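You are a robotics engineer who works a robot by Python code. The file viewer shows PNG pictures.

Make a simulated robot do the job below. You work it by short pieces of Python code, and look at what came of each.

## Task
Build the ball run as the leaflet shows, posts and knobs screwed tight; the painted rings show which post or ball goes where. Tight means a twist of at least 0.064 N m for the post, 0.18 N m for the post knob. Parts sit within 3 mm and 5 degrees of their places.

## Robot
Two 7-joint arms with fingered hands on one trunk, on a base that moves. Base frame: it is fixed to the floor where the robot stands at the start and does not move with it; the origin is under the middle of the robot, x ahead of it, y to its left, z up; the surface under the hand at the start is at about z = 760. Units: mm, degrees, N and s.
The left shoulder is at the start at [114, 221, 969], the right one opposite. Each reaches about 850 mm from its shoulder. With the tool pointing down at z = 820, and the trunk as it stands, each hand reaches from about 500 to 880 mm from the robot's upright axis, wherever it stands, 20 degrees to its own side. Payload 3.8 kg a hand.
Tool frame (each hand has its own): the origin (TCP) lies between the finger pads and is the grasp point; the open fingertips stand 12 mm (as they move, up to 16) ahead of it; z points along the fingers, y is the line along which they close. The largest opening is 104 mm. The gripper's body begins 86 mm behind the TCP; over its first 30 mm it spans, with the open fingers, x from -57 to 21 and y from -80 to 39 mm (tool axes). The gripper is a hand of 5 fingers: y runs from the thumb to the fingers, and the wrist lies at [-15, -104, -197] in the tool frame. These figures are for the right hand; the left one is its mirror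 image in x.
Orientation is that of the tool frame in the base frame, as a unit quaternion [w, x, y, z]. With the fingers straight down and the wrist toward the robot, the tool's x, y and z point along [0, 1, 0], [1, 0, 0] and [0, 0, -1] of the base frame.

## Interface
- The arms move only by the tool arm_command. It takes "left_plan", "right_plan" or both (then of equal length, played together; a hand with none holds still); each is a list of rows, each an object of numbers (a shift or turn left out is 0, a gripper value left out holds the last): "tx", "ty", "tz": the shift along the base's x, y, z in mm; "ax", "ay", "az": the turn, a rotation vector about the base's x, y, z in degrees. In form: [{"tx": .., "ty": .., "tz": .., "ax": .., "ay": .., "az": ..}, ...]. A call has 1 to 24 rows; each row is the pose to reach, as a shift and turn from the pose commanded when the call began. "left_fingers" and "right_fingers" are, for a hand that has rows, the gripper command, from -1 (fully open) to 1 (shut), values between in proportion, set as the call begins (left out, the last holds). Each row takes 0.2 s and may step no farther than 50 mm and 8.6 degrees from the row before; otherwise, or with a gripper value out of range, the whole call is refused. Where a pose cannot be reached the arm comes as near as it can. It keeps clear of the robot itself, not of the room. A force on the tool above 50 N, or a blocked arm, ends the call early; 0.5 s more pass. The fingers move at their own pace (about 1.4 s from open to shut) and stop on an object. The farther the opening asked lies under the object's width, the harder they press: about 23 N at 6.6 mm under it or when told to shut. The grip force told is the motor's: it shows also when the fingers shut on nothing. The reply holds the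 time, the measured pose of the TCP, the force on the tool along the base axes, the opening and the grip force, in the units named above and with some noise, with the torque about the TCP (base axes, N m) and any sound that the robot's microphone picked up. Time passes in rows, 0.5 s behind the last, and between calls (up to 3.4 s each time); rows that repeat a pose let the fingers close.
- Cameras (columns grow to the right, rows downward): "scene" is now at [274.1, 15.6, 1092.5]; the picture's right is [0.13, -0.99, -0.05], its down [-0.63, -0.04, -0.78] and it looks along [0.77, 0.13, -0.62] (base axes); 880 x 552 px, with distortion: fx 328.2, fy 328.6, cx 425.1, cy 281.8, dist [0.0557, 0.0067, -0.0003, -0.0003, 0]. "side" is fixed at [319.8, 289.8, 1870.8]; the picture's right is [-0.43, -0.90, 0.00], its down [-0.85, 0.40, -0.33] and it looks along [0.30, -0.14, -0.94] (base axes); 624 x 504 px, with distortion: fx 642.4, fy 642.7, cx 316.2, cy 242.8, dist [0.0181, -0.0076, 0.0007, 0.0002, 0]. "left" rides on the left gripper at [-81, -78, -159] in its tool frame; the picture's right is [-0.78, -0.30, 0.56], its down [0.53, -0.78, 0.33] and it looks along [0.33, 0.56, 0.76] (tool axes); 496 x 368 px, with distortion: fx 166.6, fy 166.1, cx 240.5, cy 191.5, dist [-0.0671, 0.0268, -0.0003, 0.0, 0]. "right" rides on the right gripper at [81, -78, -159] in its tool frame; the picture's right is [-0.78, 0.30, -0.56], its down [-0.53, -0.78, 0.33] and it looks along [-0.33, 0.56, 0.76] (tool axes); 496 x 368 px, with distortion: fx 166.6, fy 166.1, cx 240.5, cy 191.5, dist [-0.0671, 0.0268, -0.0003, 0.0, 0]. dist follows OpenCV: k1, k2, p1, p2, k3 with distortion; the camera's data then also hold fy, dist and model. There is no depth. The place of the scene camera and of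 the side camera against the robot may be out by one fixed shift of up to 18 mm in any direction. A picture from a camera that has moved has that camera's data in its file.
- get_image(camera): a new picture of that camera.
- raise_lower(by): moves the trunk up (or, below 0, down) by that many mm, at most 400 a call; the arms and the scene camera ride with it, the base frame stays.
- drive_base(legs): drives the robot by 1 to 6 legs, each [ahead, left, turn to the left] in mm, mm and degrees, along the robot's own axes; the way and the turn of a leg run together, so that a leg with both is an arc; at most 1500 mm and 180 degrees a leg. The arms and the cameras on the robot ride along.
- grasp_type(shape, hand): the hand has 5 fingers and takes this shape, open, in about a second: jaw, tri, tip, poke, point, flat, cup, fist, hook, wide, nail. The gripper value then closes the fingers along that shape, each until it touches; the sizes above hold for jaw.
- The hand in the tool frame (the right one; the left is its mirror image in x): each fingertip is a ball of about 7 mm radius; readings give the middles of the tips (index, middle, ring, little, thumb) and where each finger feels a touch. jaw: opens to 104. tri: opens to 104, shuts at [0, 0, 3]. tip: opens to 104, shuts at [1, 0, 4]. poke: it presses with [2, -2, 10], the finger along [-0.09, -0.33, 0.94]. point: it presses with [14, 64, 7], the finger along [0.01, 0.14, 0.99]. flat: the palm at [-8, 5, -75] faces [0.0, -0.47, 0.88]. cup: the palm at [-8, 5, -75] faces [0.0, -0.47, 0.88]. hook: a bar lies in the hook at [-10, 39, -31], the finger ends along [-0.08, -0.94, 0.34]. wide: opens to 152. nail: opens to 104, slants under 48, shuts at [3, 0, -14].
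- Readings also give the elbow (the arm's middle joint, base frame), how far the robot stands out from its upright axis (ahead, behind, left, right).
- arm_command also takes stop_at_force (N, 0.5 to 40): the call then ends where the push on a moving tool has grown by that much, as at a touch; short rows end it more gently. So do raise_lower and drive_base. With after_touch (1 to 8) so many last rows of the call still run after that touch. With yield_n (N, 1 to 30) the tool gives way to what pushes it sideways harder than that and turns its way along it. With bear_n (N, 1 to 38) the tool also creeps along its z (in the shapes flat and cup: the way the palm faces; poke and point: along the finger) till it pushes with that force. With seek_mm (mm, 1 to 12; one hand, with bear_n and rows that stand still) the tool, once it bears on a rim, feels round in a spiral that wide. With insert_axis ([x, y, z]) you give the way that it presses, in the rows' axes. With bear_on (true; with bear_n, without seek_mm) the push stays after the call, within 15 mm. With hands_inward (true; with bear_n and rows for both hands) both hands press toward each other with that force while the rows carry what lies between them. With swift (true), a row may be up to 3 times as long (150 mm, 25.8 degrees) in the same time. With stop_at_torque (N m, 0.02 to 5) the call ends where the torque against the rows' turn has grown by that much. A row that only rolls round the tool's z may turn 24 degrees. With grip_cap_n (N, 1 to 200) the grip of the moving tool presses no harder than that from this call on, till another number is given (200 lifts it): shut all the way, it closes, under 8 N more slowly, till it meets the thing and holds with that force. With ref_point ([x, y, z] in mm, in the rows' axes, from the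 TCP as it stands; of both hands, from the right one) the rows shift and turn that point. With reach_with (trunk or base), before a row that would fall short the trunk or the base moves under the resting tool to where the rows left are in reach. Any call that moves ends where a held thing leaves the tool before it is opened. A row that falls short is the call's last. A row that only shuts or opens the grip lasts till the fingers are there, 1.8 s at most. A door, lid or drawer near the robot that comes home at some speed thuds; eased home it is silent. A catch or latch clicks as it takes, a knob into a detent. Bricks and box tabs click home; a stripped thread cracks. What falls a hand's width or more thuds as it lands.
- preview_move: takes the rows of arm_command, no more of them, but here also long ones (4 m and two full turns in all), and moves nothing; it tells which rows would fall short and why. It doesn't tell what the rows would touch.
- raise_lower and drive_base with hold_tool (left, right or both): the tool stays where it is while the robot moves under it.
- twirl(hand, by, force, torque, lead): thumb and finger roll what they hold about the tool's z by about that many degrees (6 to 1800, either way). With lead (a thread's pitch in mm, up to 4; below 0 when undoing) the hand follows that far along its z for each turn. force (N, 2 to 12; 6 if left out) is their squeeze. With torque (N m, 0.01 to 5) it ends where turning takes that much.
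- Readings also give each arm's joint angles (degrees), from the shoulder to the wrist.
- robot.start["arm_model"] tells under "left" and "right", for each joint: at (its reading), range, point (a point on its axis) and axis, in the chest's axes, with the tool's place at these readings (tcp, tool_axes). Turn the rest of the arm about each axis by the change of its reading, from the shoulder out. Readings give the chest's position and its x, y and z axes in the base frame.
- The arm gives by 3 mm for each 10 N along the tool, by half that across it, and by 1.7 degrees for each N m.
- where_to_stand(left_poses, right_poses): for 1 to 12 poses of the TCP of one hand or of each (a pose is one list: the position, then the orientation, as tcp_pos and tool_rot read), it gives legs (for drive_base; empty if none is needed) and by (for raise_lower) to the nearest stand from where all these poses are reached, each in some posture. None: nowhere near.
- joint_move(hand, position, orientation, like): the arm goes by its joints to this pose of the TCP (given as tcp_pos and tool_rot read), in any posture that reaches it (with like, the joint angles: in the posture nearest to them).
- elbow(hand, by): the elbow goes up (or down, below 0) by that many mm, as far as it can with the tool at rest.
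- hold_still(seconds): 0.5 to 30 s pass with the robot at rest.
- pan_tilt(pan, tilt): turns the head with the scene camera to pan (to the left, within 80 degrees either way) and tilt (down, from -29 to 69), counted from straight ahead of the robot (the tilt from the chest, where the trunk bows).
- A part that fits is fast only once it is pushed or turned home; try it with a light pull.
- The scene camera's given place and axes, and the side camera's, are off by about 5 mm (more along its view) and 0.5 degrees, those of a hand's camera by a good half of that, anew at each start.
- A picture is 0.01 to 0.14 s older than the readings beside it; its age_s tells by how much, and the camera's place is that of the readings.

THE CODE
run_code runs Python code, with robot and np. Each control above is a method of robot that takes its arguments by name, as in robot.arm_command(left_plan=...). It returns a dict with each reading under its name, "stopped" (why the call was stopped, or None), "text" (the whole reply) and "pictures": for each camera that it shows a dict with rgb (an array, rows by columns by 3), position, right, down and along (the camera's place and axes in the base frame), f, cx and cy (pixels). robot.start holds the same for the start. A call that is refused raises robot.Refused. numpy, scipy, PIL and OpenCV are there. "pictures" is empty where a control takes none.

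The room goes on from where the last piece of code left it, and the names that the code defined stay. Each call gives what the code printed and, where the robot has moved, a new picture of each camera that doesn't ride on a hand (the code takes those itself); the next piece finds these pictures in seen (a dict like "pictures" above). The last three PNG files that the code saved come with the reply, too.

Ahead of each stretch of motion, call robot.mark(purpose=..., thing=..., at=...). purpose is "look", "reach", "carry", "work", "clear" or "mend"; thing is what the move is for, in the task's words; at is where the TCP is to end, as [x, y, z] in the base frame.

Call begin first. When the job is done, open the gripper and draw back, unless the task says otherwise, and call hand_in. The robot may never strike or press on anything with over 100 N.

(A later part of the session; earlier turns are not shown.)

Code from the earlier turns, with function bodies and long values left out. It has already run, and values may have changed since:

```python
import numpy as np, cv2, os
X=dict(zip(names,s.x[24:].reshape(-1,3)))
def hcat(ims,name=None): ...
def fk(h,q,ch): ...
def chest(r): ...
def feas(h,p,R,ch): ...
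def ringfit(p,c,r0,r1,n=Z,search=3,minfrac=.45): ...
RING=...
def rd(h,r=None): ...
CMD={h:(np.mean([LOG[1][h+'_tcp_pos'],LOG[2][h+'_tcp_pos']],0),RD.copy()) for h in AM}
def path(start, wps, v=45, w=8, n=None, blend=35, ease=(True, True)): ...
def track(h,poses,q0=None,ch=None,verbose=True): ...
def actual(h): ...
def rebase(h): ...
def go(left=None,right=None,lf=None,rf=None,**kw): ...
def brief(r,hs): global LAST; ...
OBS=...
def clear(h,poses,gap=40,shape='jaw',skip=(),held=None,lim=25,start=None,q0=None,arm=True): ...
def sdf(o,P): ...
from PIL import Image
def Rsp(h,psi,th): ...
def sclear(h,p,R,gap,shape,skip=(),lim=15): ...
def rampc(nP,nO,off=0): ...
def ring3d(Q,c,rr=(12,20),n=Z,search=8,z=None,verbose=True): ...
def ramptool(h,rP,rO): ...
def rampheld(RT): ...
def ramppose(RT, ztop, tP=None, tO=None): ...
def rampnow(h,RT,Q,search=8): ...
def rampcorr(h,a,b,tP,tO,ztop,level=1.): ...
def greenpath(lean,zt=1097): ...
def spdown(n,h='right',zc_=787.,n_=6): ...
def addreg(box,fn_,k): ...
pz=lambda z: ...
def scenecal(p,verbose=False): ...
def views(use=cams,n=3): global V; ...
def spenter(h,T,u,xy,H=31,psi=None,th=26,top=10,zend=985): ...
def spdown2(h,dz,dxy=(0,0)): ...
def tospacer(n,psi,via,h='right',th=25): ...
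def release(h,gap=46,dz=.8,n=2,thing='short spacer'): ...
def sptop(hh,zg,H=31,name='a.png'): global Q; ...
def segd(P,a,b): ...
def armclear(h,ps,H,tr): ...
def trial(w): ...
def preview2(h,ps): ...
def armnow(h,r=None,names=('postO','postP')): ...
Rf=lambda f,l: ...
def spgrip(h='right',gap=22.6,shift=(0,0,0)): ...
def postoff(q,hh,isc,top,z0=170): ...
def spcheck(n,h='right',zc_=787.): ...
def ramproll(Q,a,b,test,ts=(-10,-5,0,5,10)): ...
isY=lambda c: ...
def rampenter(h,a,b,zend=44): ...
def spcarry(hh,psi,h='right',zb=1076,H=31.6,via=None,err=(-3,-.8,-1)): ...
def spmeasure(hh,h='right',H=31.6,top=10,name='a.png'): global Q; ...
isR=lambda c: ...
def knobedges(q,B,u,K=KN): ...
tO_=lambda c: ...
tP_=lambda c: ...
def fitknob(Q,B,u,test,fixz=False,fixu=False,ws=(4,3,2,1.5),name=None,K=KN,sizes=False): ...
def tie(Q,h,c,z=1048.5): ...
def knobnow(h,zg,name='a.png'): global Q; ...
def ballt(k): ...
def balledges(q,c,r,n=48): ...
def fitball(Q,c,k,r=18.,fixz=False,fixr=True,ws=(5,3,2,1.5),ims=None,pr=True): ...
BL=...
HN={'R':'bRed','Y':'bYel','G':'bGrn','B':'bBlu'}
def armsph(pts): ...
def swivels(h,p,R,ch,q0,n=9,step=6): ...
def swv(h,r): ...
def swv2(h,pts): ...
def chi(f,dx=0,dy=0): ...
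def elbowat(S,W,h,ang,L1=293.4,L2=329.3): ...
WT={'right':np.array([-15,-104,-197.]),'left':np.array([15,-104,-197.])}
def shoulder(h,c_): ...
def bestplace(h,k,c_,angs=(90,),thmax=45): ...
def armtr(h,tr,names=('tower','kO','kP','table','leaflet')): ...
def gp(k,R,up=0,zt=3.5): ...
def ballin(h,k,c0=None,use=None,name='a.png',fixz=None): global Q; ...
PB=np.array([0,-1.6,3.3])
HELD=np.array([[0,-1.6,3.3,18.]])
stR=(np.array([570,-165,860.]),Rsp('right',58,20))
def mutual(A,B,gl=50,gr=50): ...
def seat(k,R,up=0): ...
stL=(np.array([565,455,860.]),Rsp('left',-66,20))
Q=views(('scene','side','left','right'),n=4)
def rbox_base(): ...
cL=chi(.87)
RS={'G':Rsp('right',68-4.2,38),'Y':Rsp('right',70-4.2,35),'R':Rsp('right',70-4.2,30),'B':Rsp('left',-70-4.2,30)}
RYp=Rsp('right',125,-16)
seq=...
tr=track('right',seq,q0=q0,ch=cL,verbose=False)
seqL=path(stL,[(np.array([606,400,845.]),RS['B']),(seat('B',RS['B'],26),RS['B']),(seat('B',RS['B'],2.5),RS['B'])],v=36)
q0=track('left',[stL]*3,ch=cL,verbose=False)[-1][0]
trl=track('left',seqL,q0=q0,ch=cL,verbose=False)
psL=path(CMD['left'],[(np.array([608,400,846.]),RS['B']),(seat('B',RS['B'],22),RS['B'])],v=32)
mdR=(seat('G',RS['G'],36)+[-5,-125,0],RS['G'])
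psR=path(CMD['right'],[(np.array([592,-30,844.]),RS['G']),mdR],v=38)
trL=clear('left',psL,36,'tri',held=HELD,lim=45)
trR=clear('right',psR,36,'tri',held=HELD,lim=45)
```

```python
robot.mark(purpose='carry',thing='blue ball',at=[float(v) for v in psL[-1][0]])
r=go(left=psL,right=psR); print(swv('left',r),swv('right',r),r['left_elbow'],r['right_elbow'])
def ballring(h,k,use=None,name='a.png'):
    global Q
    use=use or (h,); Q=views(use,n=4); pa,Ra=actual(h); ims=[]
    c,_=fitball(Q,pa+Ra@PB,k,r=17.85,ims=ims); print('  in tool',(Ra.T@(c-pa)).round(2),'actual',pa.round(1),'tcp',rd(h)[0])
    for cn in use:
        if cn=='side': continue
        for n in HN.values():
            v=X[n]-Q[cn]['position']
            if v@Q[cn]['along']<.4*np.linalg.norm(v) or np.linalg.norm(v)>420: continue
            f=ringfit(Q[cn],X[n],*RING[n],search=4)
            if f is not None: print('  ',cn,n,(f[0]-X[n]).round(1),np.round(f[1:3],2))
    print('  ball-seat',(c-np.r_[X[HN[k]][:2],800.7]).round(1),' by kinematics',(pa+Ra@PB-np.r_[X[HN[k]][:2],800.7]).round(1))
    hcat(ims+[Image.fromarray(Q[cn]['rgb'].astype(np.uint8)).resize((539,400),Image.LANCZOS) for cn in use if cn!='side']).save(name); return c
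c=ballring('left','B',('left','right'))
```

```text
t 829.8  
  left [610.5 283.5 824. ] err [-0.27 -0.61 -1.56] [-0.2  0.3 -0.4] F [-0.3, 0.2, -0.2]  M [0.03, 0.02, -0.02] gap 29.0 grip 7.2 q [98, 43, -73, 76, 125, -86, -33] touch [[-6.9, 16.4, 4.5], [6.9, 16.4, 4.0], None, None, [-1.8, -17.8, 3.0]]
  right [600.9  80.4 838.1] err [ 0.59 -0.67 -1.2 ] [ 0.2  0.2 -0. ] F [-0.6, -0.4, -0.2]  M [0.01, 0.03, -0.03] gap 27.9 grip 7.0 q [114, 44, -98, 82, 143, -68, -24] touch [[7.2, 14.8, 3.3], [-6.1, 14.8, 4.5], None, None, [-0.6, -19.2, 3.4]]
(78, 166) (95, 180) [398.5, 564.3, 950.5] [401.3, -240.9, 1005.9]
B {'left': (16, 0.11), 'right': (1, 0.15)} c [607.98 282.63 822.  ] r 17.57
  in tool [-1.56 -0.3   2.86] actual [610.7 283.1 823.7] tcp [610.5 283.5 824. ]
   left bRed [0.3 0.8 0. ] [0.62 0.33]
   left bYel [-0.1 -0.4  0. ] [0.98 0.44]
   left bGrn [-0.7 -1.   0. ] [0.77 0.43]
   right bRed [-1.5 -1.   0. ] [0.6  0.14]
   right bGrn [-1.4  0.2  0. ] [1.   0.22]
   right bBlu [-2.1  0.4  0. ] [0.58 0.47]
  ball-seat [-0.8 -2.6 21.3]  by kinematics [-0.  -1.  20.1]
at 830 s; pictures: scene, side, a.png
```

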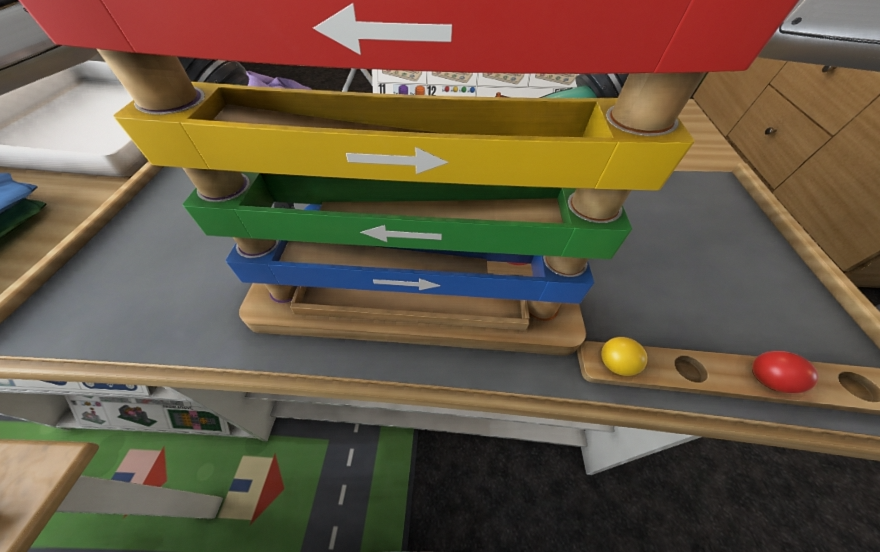

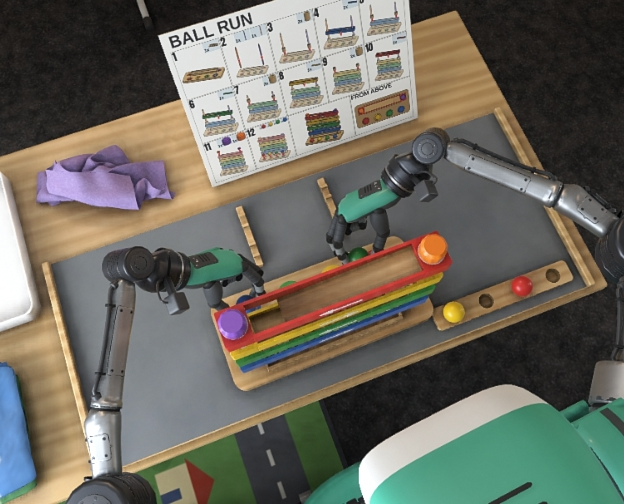

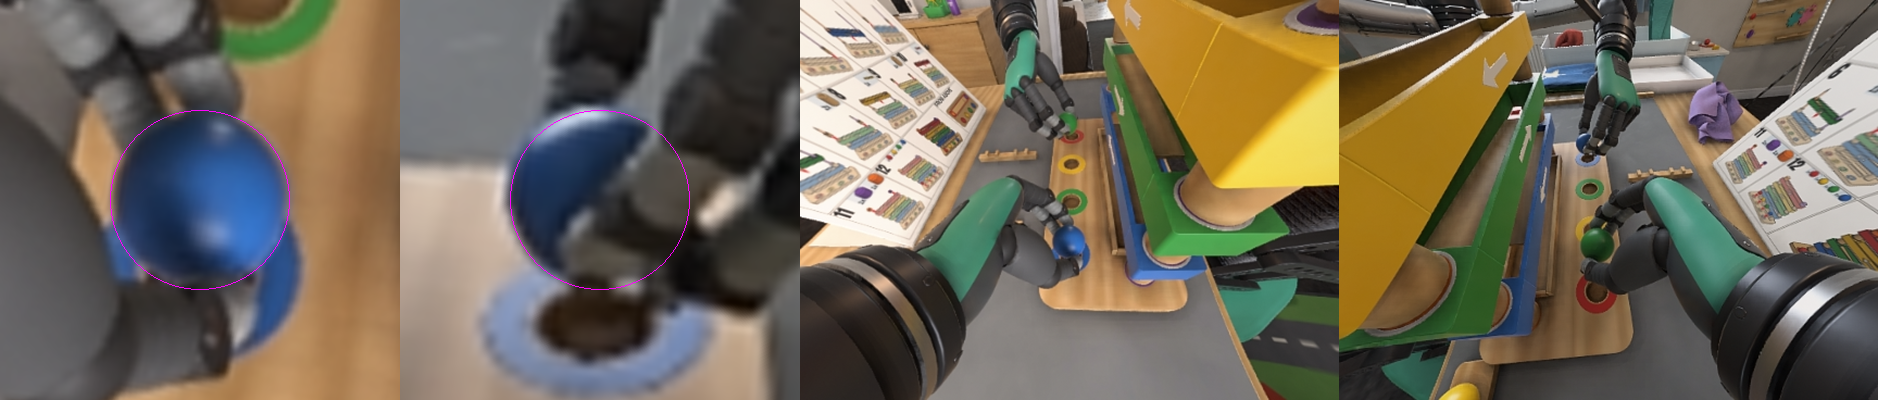

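```python
p,R=CMD['left']; d=np.array([0,1.2,-19.8])
robot.mark(purpose='carry',thing='blue ball',at=[float(v) for v in p+d])
r=go(left=[(p+d*[1,min(1,2*f),f],R) for f in (.25,.5,.75,.9,1)],stop_at_force=2.5)
c=ballring('left','B',('left','right'))
```

```text
t 831.6 STOP: stopped in row 5 (left hand): the force on the tool changed by as much as was asked; the commanded pose now lies on the row's line, as far along as the tool got 
  left [611.1 285.1 806.2] err [ 0.33 -0.21  0.44] [-0.1  0.2 -0.4] F [0.4, -0.2, 0.4]  M [-0.02, -0.01, -0.03] gap 28.6 grip 6.4 q [96, 44, -73, 75, 124, -85, -35] touch [[-7.5, 17.2, 4.3], [8.6, 16.2, 4.8], None, None, [-1.0, -19.3, 3.1]]
B {'left': (28, 0.17), 'right': (8, 0.13)} c [607.65 284.97 803.23] r 17.82
  in tool [-0.67 -0.09  4.54] actual [610.4 285.6 806.8] tcp [611.1 285.1 806.2]
   left bRed [-0.3  1.   0. ] [0.65 0.3 ]
   left bYel [-0.2 -0.3  0. ] [1.   0.39]
   left bGrn [-0.5 -0.8  0. ] [0.77 0.24]
   right bRed [-1.6 -0.6  0. ] [0.6  0.11]
   right bGrn [-1.2  1.2  0. ] [1.   0.23]
  ball-seat [-1.1 -0.2  2.5]  by kinematics [-0.3  1.5  3.3]
at 832 s; pictures: scene, side, a.png
```

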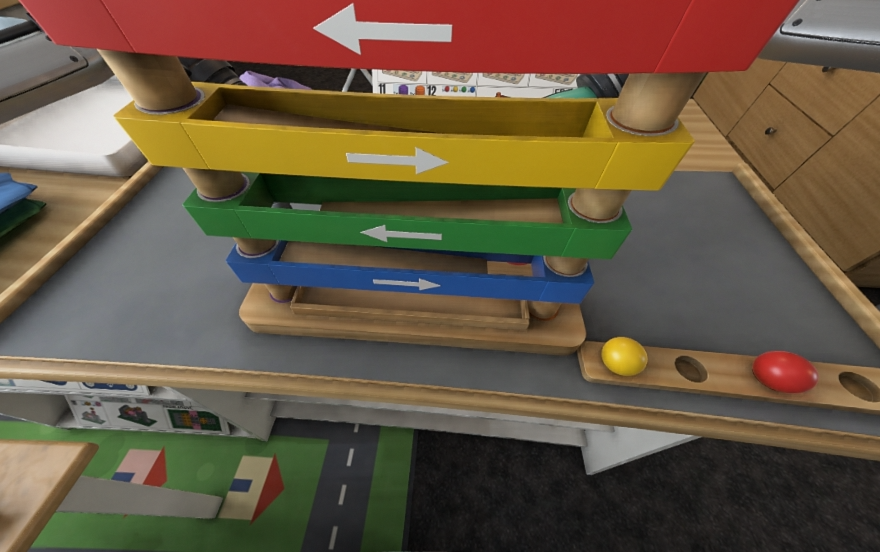

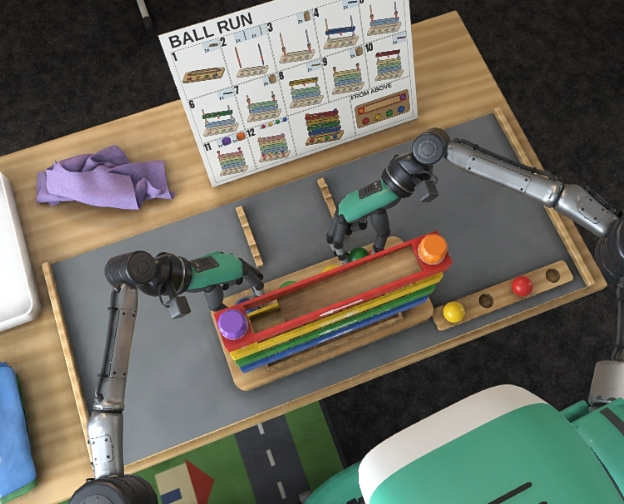

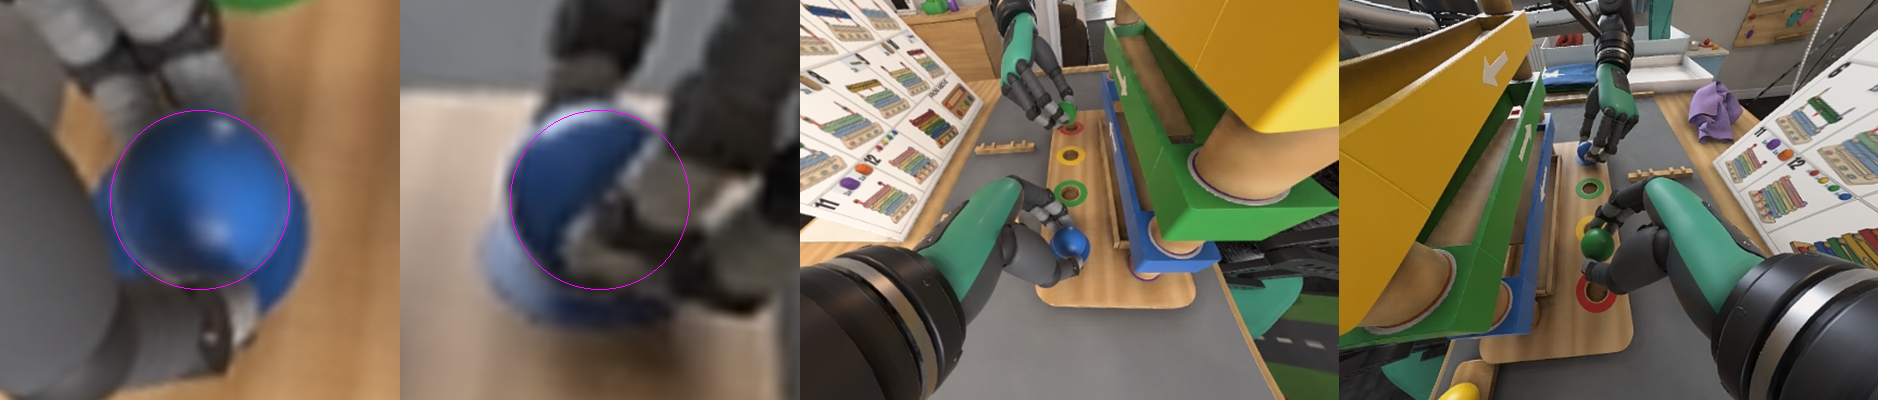

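```python
r=go(left=release('left',dz=.5,n=2,thing='blue ball'),lf=47)
c=ballring('left','B',('left','right'))
pl,Rl=CMD['left']
parkL=(np.array([560,490,900.]),Rsp('left',-62,18))
psL=path(CMD['left'],[(pl+[6,2,40],Rl,1.8),(np.array([610,410,872.]),Rl),parkL],v=40)
psR=[CMD['right']]+path(CMD['right'],[(seat('G',RS['G'],30)+[0,-25,0],RS['G']),(seat('G',RS['G'],20),RS['G'])],v=18)
OBS['ballB']=('sph',np.r_[X['bBlu'][:2],800.7][None],np.array([18.]))
print(len(psL),len(psR),mutual(psL,psR,47,36))
trL=clear('left',psL,47,'tri',lim=45); armtr('left',trL); preview2('left',psL)
trR=clear('right',psR,36,'tri',held=HELD,lim=45); armtr('right',trR); preview2('right',psR)
```

```text
t 833.3  
  left [610.7 284.  804.9] err [ 0.28 -1.65 -1.43] [-0.1  0.2 -0.4] F [-0.5, -0.5, 0.4]  M [0.01, 0.0, -0.05] gap 49.0 grip 0.0 q [96, 43, -73, 75, 124, -85, -35] touch [None, [13.1, 32.8, 11.9], None, None, None]
B {'left': (33, 0.12), 'right': (5, 0.05)} c [609.33 283.57 801.49] r 17.82
  in tool [ 0.6  -1.13  4.66] actual [611.4 283.  805.8] tcp [610.7 284.  804.9]
   left bRed [ 1.3 -0.9  0. ] [0.65 0.25]
   left bYel [ 1.  -1.8  0. ] [1.   0.34]
   left bGrn [ 0.9 -2.1  0. ] [0.79 0.33]
   left bBlu [ 0.2 -4.4  0. ] [0.48 0.67]
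   right bRed [-1.5 -0.8  0. ] [0.58 0.11]
   right bGrn [-1.2  1.2  0. ] [0.96 0.23]
  ball-seat [ 0.6 -1.6  0.8]  by kinematics [ 0.6 -1.1  2.3]
9 10 [112, 103, 112, 134, 156, 177, 197, 213, 217, 212]
clear left {'ballB': (6.0, 0, 22), 'base': (7.1, 0, 4), 'table': (29.1, 0, 4), 'tower': (31.9, 0, 30), 'rack2': (36.2, 0, 10)} nS 32 ('ikerr 0.0', [99, 76, -63, 88, 126, -92, -38])
  arm {'tower': (103, 0, 1)} swivel [78, 76, 76] elbow end [262. 649. 992.] margin 15.0
PREVIEW ['every row is in reach']
clear right {'base': (14.9, 9, 32), 'ballB': (32.7, 9, 0), 'rack2': (33.4, 9, 14), 'tower': (36.4, 9, 35), 'table': (36.9, 9, 32)} nS 33 ('ikerr 0.0', [105, 26, -87, 75, 130, -64, -13])
  arm {'tower': (35, 9, 5), 'kO': (81, 9, 5)} swivel [94, 91, 89, 86] elbow end [ 440. -173.  970.] margin 22.0
PREVIEW ['every row is in reach']
at 833 s; pictures: scene, side, a.png
```

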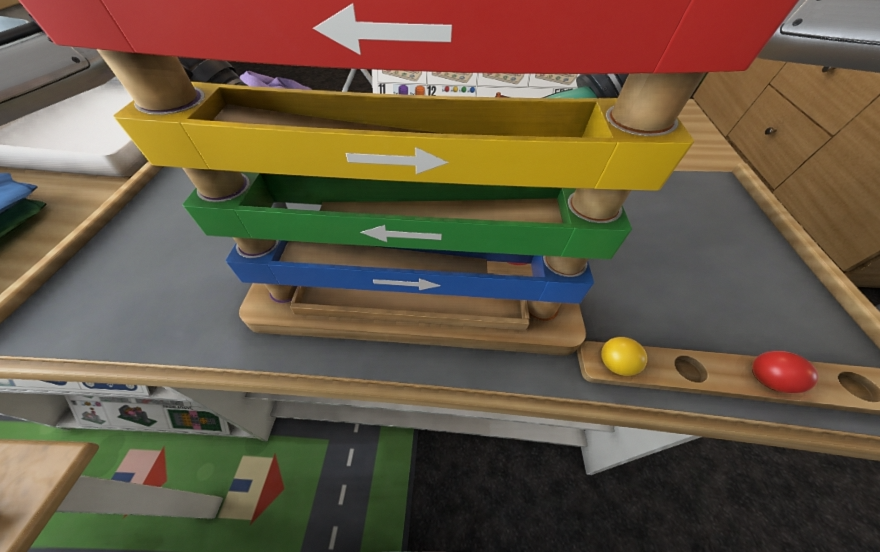

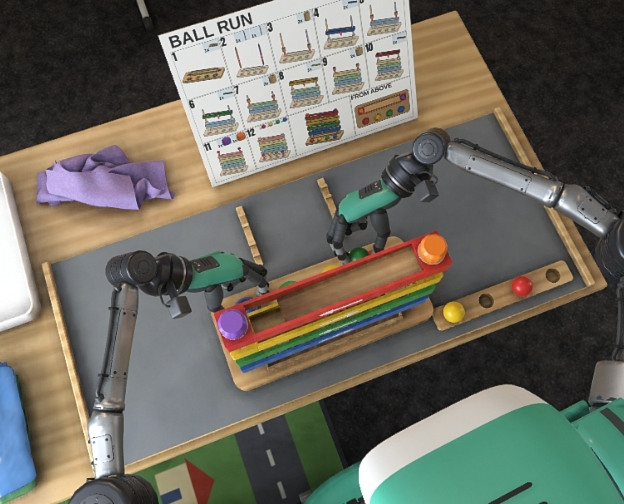

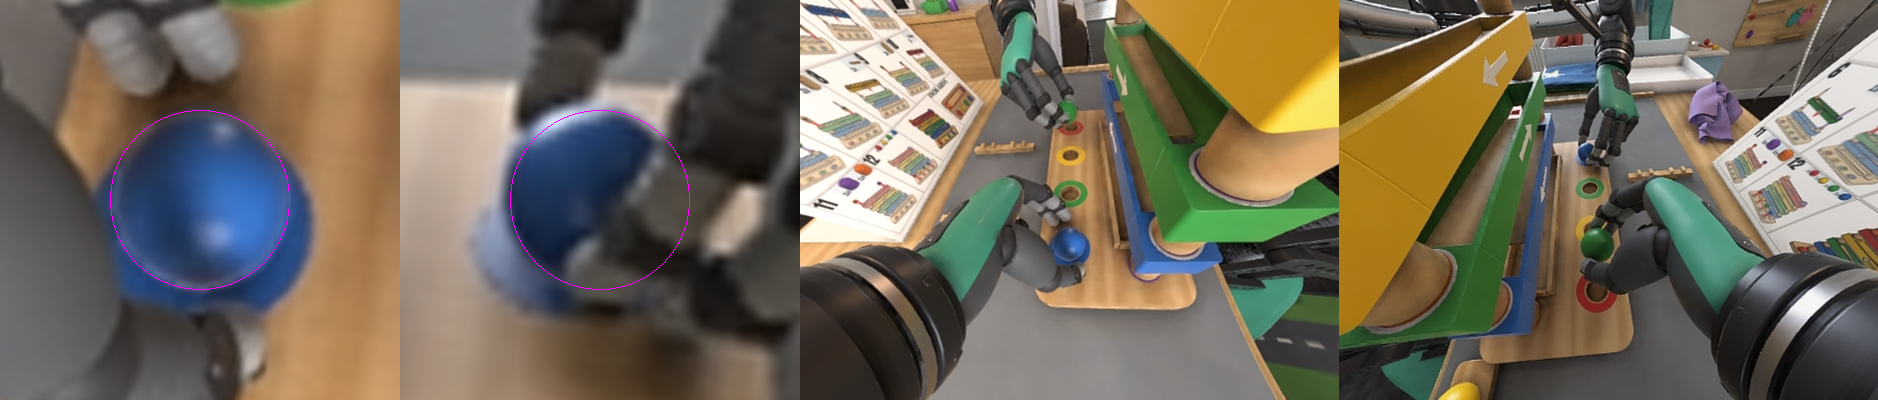

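```python
robot.mark(purpose='carry',thing='green ball',at=[float(v) for v in psR[-1][0]])
r=go(left=psL,right=psR); print(swv('right',r),r['right_elbow'])
def armnow2(h,r=None):
    r=r or LAST; pts=fk(h,np.array(r[h+'_joint angles']),chest(r))[2]; P,rr=armsph(pts); print('arm clearance',{n:round(float((sdf(OBS[n],P)-rr).min())) for n in ('tower','kO','kP')})
armnow2('right')
c=ballring('right','G',('right','left'))
```

```text
t 836.2  
  left [559.9 489.2 899.4] err [-0.1 -0.8 -0.6] [-0.  -0.1 -0.3] F [-0.2, 0.0, 0.4]  M [-0.01, -0.01, 0.02] gap 47.5 grip 0.2 q [99, 76, -64, 88, 126, -92, -39] touch 
  right [603.5 206.4 822.2] err [-1.81  0.33 -1.1 ] [ 0.1  0.1 -0.1] F [0.0, -0.3, -0.4]  M [0.0, -0.02, -0.01] gap 28.8 grip 6.7 q [112, 26, -98, 76, 141, -59, -18] touch [[5.9, 15.2, 3.1], [-6.2, 14.6, 3.8], None, None, [0.5, -20.2, 2.5]]
(96, 166) [445.3, -165.5, 997.1]
arm clearance {'tower': 36, 'kO': 74, 'kP': 250}
G {'right': (35, 0.21), 'left': (9, 0.25)} c [603.75 205.48 818.39] r 17.58
  in tool [-1.06 -0.47  3.2 ] actual [605.  205.4 821.6] tcp [603.5 206.4 822.2]
   right bYel [-1.6 -0.4  0. ] [0.96 0.13]
   left bBlu [-0.9  0.2  0. ] [0.75 0.32]
  ball-seat [ 1.  -0.1 17.7]  by kinematics [-0.3 -0.7 18.3]
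at 836 s; pictures: scene, side, a.png
```

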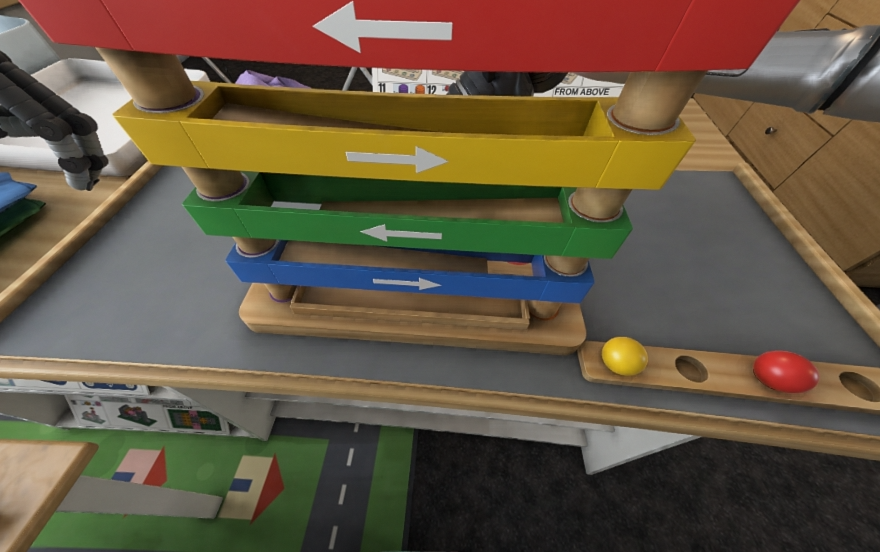

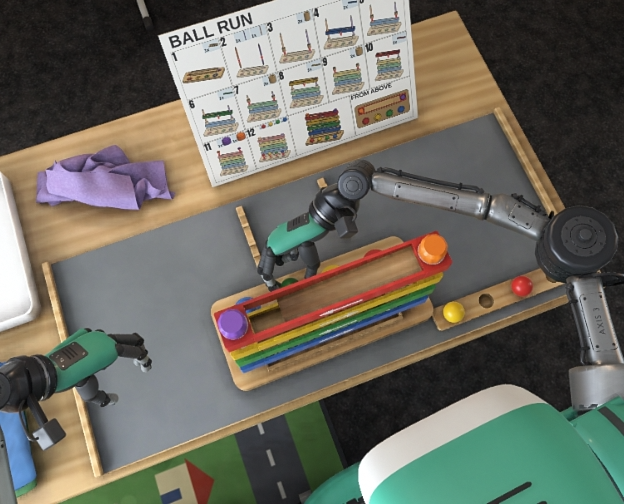

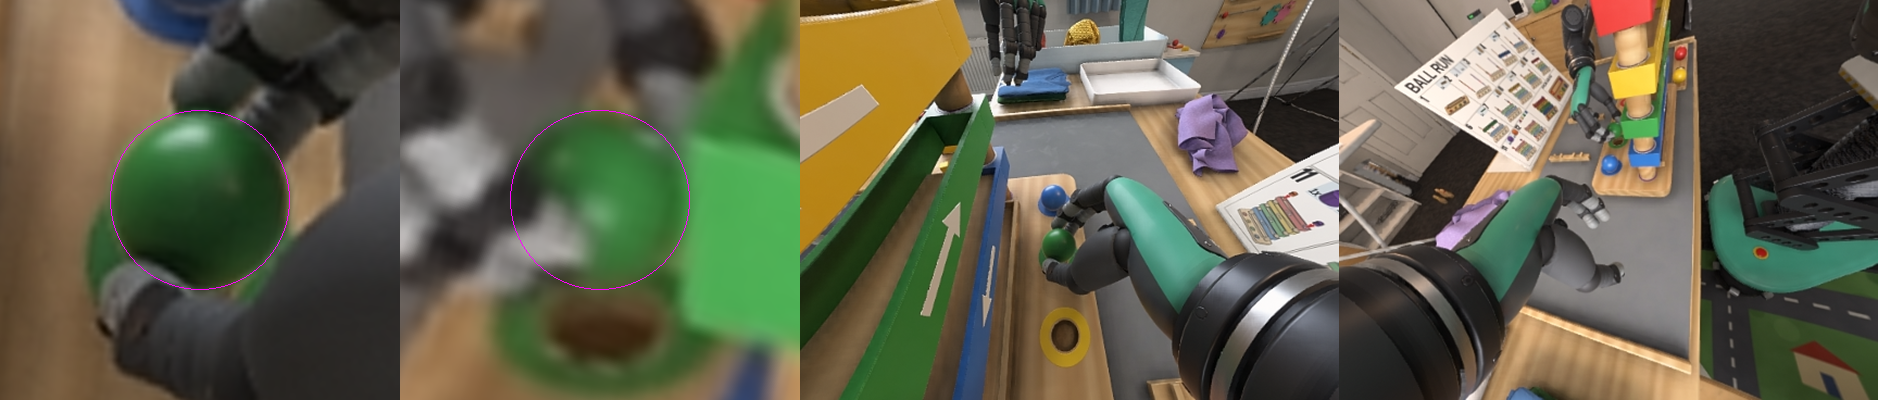

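```python
p,R=CMD['right']; d=np.array([-1.3,.2,-15.4])
robot.mark(purpose='carry',thing='green ball',at=[float(v) for v in p+d])
r=go(right=[(p+d*[min(1,2*f),1,f],R) for f in (.3,.6,.85,1)],stop_at_force=2.5)
c=ballring('right','G',('right','left'),name='b.png'); pa,Ra=actual('right'); e=pa+Ra@PB-np.r_[X['bGrn'][:2],800.7]
if np.linalg.norm(e[:2])<3 and e[2]<4.5:
    r=go(right=release('right',dz=0,n=2,thing='green ball'),rf=47)
    c=ballring('right','G',('right','left'))
```

```text
t 837.3  
  right [604.8 204.9 805.4] err [ 0.79 -1.37 -2.5 ] [ 0.3  0.1 -0.1] F [-0.5, -0.1, 0.4]  M [0.06, -0.01, -0.01] gap 28.8 grip 7.1 q [111, 26, -98, 75, 141, -58, -19] touch [[6.7, 15.0, 3.4], [-8.6, 15.6, 4.2], None, None, [-0.7, -19.6, 3.1]]
G {'right': (26, 0.16), 'left': (3, 0.12)} c [600.97 204.9  804.35] r 17.77
  in tool [ 0.41 -1.2   3.12] actual [603.5 205.  806.5] tcp [604.8 204.9 805.4]
   right bYel [-2.  -0.8  0. ] [1.   0.12]
   left bBlu [-0.9  0.3  0. ] [0.75 0.34]
  ball-seat [-1.8 -0.6  3.6]  by kinematics [-1.8 -1.1  3.2]
t 839.0  
  right [604.9 205.  805.5] err [ 0.89 -1.27 -2.4 ] [ 0.2  0.1 -0. ] F [0.0, 0.3, 0.5] [-0.03, 0.05, 0.01] M [0.0, 0.0, -0.01] gap 47.1 grip 0.0 q [111, 26, -98, 76, 141, -58, -19] touch 
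G {'right': (27, 0.15), 'left': (1, 0.39)} c [601.73 204.89 803.11] r 17.51
  in tool [-0.92 -0.97  3.74] actual [603.6 205.1 806.6] tcp [604.9 205.  805.5]
   right bYel [-2.  -0.7  0. ] [0.96 0.11]
   left bBlu [-0.8  0.2  0. ] [0.75 0.36]
  ball-seat [-1.  -0.6  2.4]  by kinematics [-1.7 -1.   3.3]
at 839 s; pictures: scene, side, b.png, a.png
```

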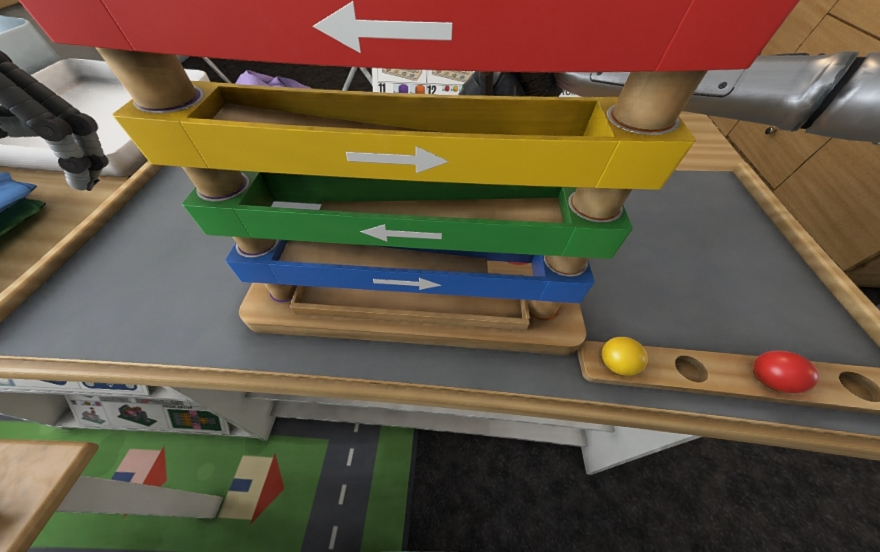

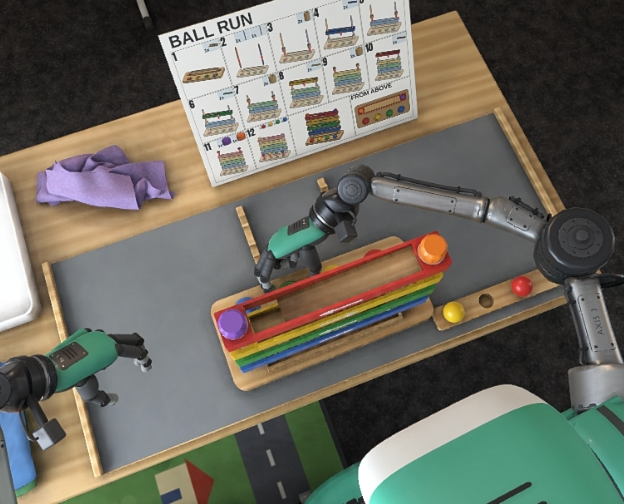

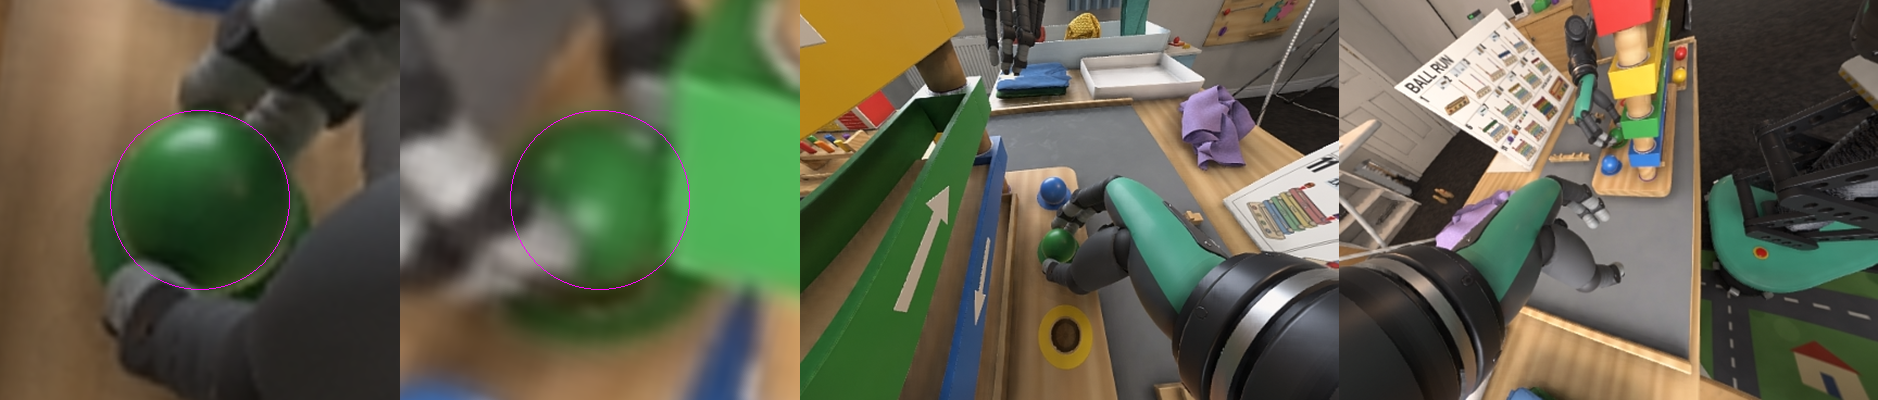

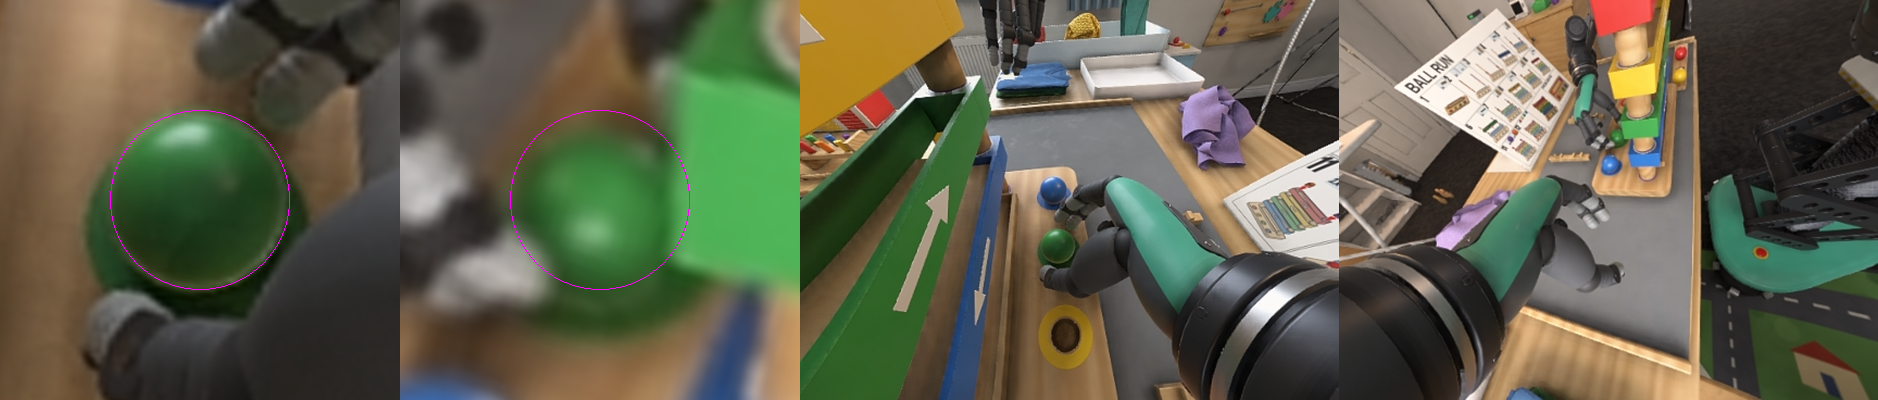

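```python
OBS['ballG']=('sph',np.r_[X['bGrn'][:2],800.7][None],np.array([18.]))
p,R=CMD['right']
def gp(k,R,up=0,zt=4.0): return BL[k]-R@np.array([0,-1.0,zt])+[0,0,up]
RYp=Rsp('right',126,-16)
psR=path(CMD['right'],[(p+[5,-3,40],R,1.9),(np.array([598,-50,856.]),R),(np.array([535,-118,856.]),Rsp('right',96,12)),(np.array([462,-85,846.]),Rsp('right',124,-14)),(gp('Y',RYp,34),RYp)],v=42)
print(len(psR)); trR=clear('right',psR+[(gp('Y',RYp),RYp)],47,'tri',lim=45); armtr('right',trR); preview2('right',psR+[(gp('Y',RYp),RYp)])
print([round(sclear('right',*a,47,'tri',lim=300)['tower'][0]) for a in psR]); print([np.round(t_[0]).astype(int).tolist() for t_ in trR[-9::2]])
```

```text
21
clear right {'btray': (2.7, 21, 0), 'ballY': (3.8, 21, 22), 'ballG': (5.3, 0, 22), 'base': (8.0, 0, 4), 'table': (12.9, 21, 0), 'tower': (17.9, 20, 13), 'rack2': (23.0, 0, 14), 'ballB': (24.1, 0, 0)} nS 32 ('ikerr 0.0', [97, 82, -77, 128, 124, -72, -91])
  arm {'tower': (36, 0, 5), 'kO': (70, 1, 5)} swivel [95, 90, 87, 84, 83, 83, 85, 88] elbow end [ 233. -355.  979.] margin 16.0
PREVIEW ['every row is in reach']
[37, 40, 42, 43, 44, 45, 50, 63, 64, 59, 58, 58, 62, 68, 63, 51, 46, 43, 37, 21, 18]
[[107, 69, -78, 96, 128, -95, -61], [105, 76, -75, 108, 129, -90, -73], [103, 83, -74, 118, 130, -86, -86], [101, 83, -74, 127, 129, -78, -89], [97, 82, -77, 128, 124, -72, -91]]
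at 839 s; pictures: scene, side
```

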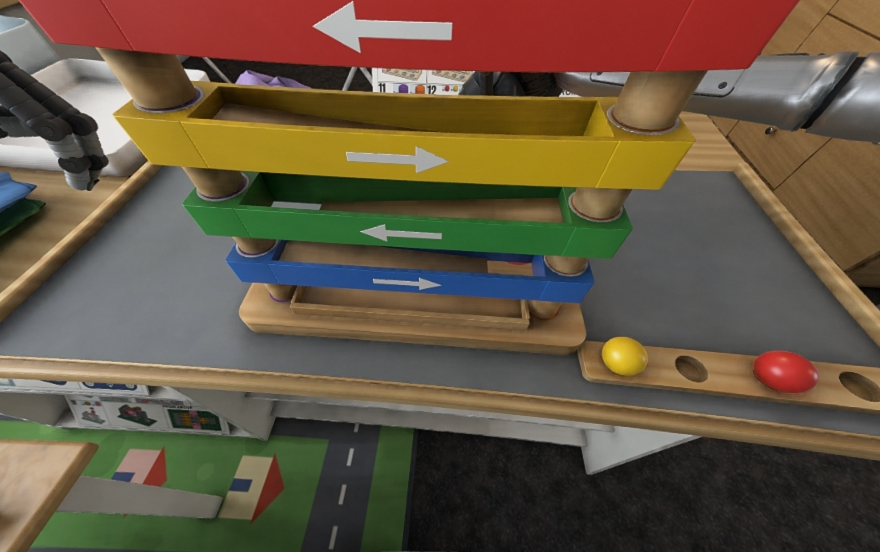

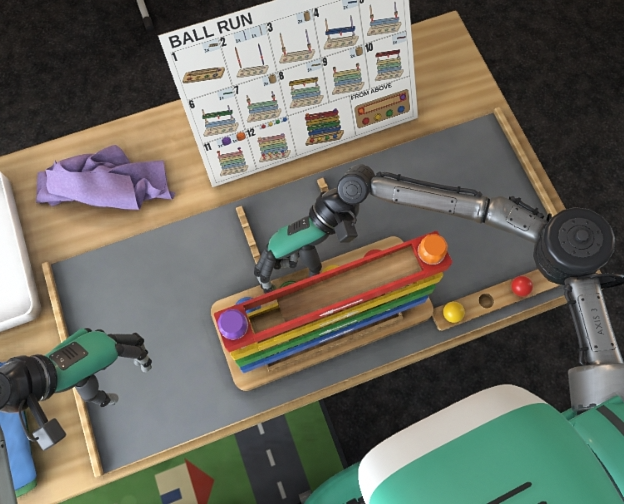

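```python
robot.mark(purpose='reach',thing='yellow ball',at=[float(v) for v in gp('Y',RYp)])
r=go(right=psR); armnow2('right')
c=ballin('right','Y',BL['Y'],name='a.png'); pa,Ra=actual('right'); print('hand cam: want shift',(c-Ra@np.array([0,-1,4.3])-pa).round(1),' kin',(gp('Y',RYp,0,4.3)-pa).round(1),' tcp',(gp('Y',RYp,0,4.3)-rd('right')[0]).round(1))
Image.fromarray(Q['right']['rgb'].astype(np.uint8)).resize((992,736),Image.LANCZOS).save('b.png')
```

```text
t 843.7  
  right [454.2 -33.4 823.9] err [ 0.68 -1.46 -2.55] [-0.1  0.1  0.1] F [0.2, -0.1, -0.6]  M [0.0, -0.01, -0.02] gap 47.1 grip 0.0 q [106, 82, -82, 128, 128, -76, -89] touch 
arm clearance {'tower': 124, 'kO': 132, 'kP': 407}
Y {'right': (30, 0.13)} c [452.24 -33.11 788.6 ] r 17.90
  in tool [10.3   1.02 33.33] actual [453.6 -33.5 823.5]
hand cam: want shift [ -2.9   0.5 -30.7]  kin [ -0.1   1.5 -30.7]  tcp [ -0.7   1.4 -31.2]
at 844 s; pictures: scene, side, a.png, b.png
```

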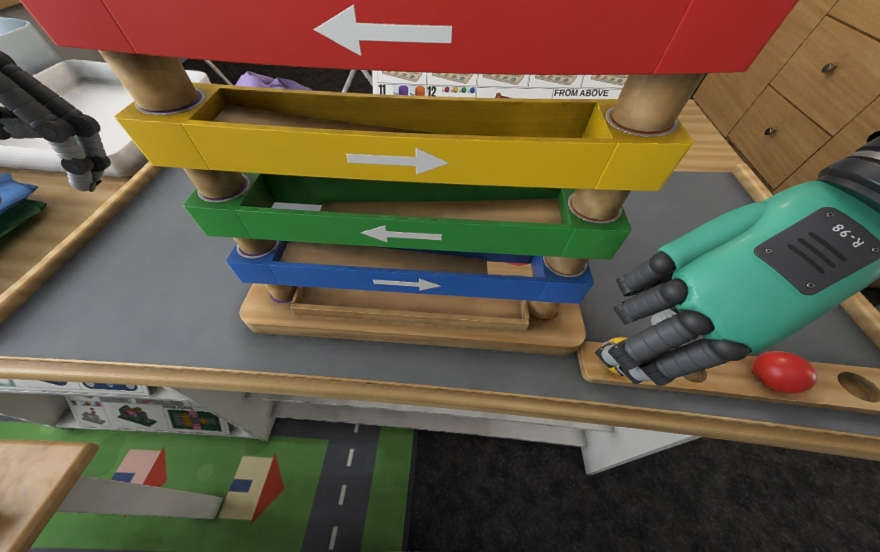

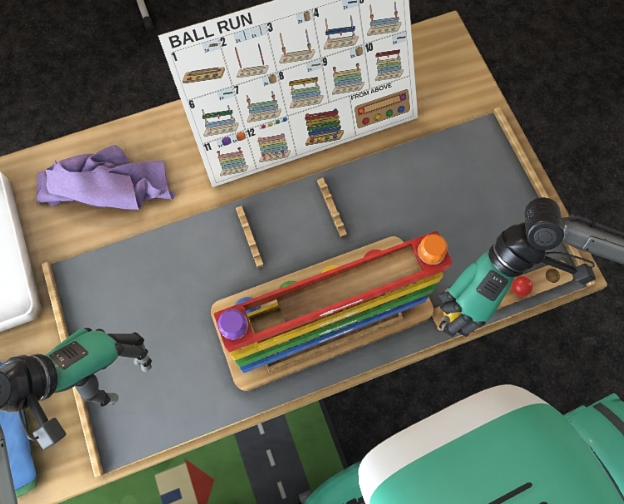

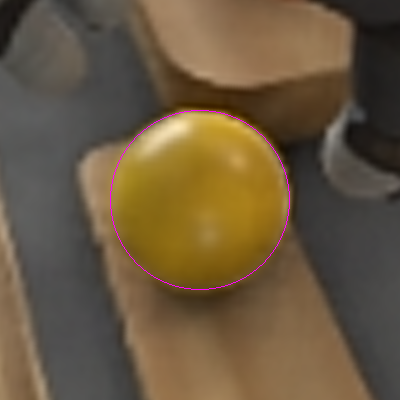

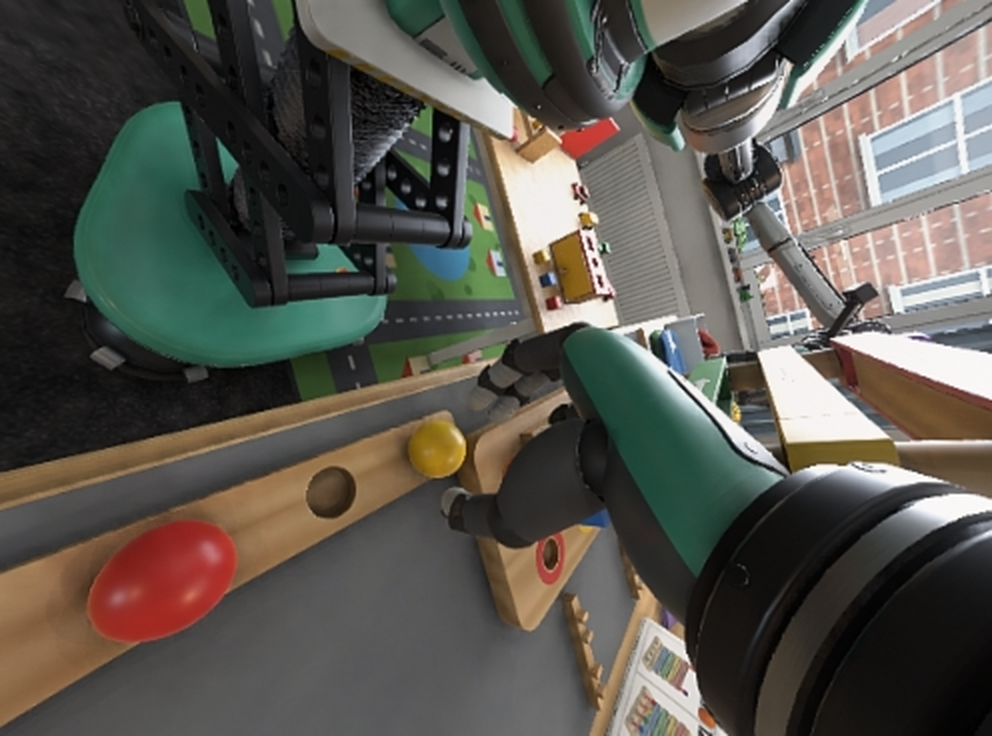

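```python
p,R=CMD['right']; d=np.array([-1.3,1.1,-30.6])
r=go(right=[(p+d*[min(1,2.5*f),min(1,2.5*f),f],R) for f in (.3,.66,.9,1)])
c=ballin('right','Y',BL['Y'],name='a.png'); pa,Ra=actual('right'); e=(Ra.T@(c-pa)+rd('right')[1].T@(BL['Y']-rd('right')[0]))/2; print(e)
if np.linalg.norm(e-[0,-1,4])<3.2 and abs(r['right_force'][2])<2.5:
    r=go(right=[CMD['right']]*4,rf=0,grip_cap_n=7); print(r['right_fingertips'])
    OBS.pop('ballY'); p,R=CMD['right']; RS['Y']=Rsp('right',72-4.2,33)
    psR=path(CMD['right'],[(p+[-1,-3,36],R,2.0),(np.array([462,-90,846.]),Rsp('right',124,-14)),(np.array([535,-118,852.]),Rsp('right',96,12)),(np.array([594,-45,846.]),RS['Y']),(seat('Y',RS['Y'],34)+[-2,-35,0],RS['Y']),(seat('Y',RS['Y'],19),RS['Y'],1.3)],v=42)
    print(len(psR)); trR=clear('right',psR,36,'tri',held=HELD,lim=45); armtr('right',trR); preview2('right',psR)
    print([round(sclear('right',*a,36,'tri',lim=300)['tower'][0]) for a in psR])
```

```text
t 845.3  
  right [453.1 -32.8 795.5] err [ 0.88 -1.96 -0.35] [0.  0.2 0.1] F [0.3, 0.0, -0.1]  M [0.02, -0.04, 0.01] gap 47.1 grip 0.0 q [103, 82, -84, 128, 125, -72, -91] touch 
Y {'right': (22, 0.12)} c [453.39 -32.58 788.6 ] r 17.86
  in tool [ 1.3  -1.81  5.6 ] actual [452.1 -31.3 794.3]
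[ 0.66 -1.19  6.39]
t 847.2  
  right [453.1 -32.8 795.4] err [ 0.88 -1.96 -0.45] [0.  0.2 0.1] F [0.0, -0.3, 0.5] [-0.05, 0.11, 0.2] M [0.01, 0.0, 0.02] gap 30.0 grip 5.2 q [103, 82, -84, 128, 125, -72, -91] touch [[7.1, 15.2, 3.9], [-6.4, 14.6, 4.6], None, None, [-0.4, -20.5, 3.8]]
[[9.3, 20.0, 3.8], [-8.7, 19.2, 4.5], [-24.7, -6.9, -60.7], [-36.5, -8.6, -66.4], [0.0, -26.9, 2.7]]
19
clear right {'btray': (1.8, 0, 32), 'table': (12.5, 0, 32), 'base': (13.9, 18, 32), 'tower': (18.4, 0, 13), 'ballG': (30.8, 18, 0)} nS 33 ('ikerr 0.0', [101, 37, -80, 81, 125, -71, -18])
  arm {'tower': (73, 18, 3), 'kO': (108, 18, 1)} swivel [88, 86, 84, 84, 84, 83, 82] elbow end [ 415. -220.  960.] margin 15.0
PREVIEW ['every row is in reach']
[19, 21, 29, 46, 48, 51, 56, 68, 69, 58, 55, 56, 57, 54, 47, 39, 29, 29, 29]
at 847 s; pictures: scene, side, a.png
```

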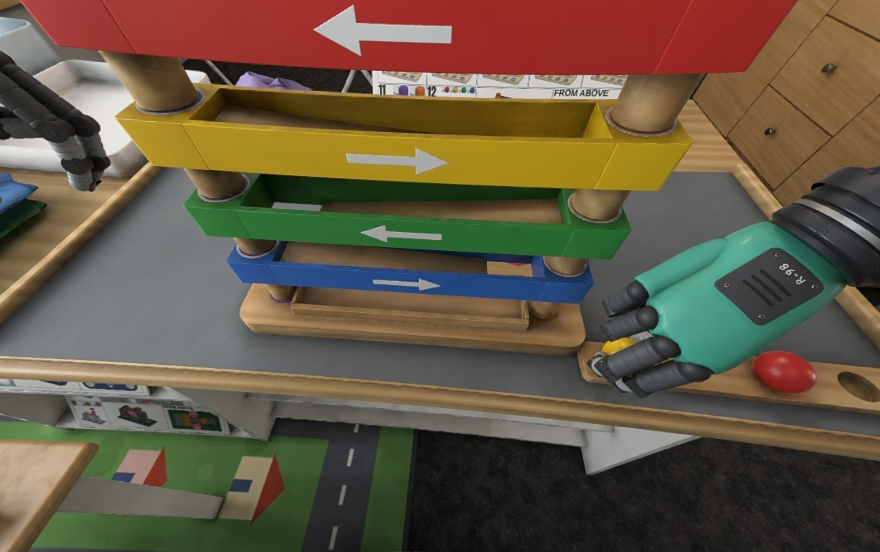

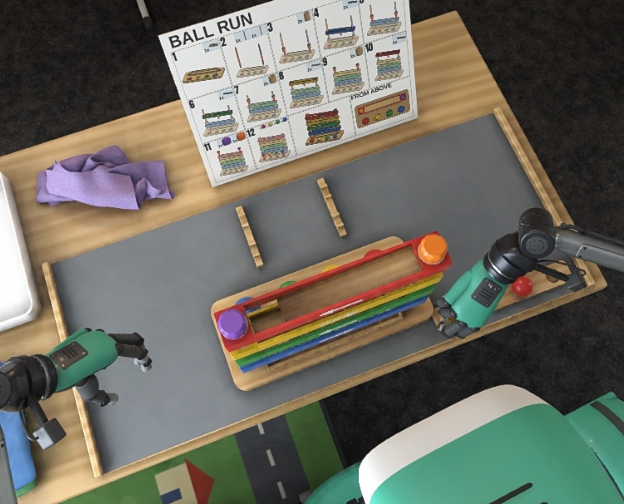

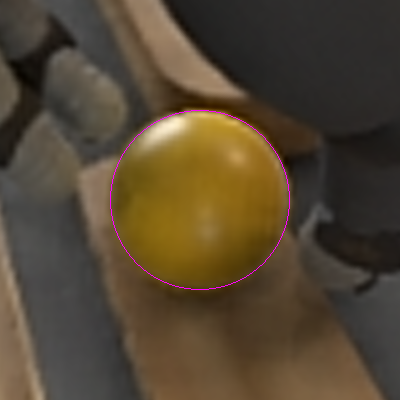

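```python
PB=np.array([0,-2.2,5.0])
p,R=CMD['right']
psR=path(CMD['right'],[(p+[-1,-3,36],R,2.0),(np.array([462,-90,846.]),Rsp('right',124,-14)),(np.array([535,-118,852.]),Rsp('right',96,12)),(np.array([594,-45,848.]),RS['Y']),(seat('Y',RS['Y'],34)+[-2,-35,0],RS['Y']),(seat('Y',RS['Y'],19),RS['Y'],1.3)],v=42)
robot.mark(purpose='carry',thing='yellow ball',at=[float(v) for v in psR[-1][0]])
r=go(right=psR); armnow2('right')
c=ballring('right','Y',('right',))
```

```text
t 851.7  
  right [601.7 127.3 823.6] err [ 1.17 -0.43 -0.29] [0.2 0.1 0. ] F [0.5, -0.5, 0.0]  M [-0.02, -0.01, 0.05] gap 28.4 grip 4.7 q [110, 37, -93, 81, 135, -66, -23] touch [[7.1, 15.2, 4.0], [-5.5, 13.9, 4.1], None, None, [0.6, -19.2, 3.9]]
arm clearance {'tower': 75, 'kO': 105, 'kP': 305}
Y {'right': (14, 0.35)} c [597.02 117.2  841.2 ] r 17.85
  in tool [  9.76 -10.26 -15.7 ] actual [600.5 126.9 822.7] tcp [601.7 127.3 823.6]
   right bRed [-1.9 -0.4  0. ] [1.   0.09]
   right bBlu [-2.  0.  0.] [0.81 0.67]
  ball-seat [-0.2 -9.5 40.5]  by kinematics [-0.  -0.8 17.9]
at 852 s; pictures: scene, side, a.png
```

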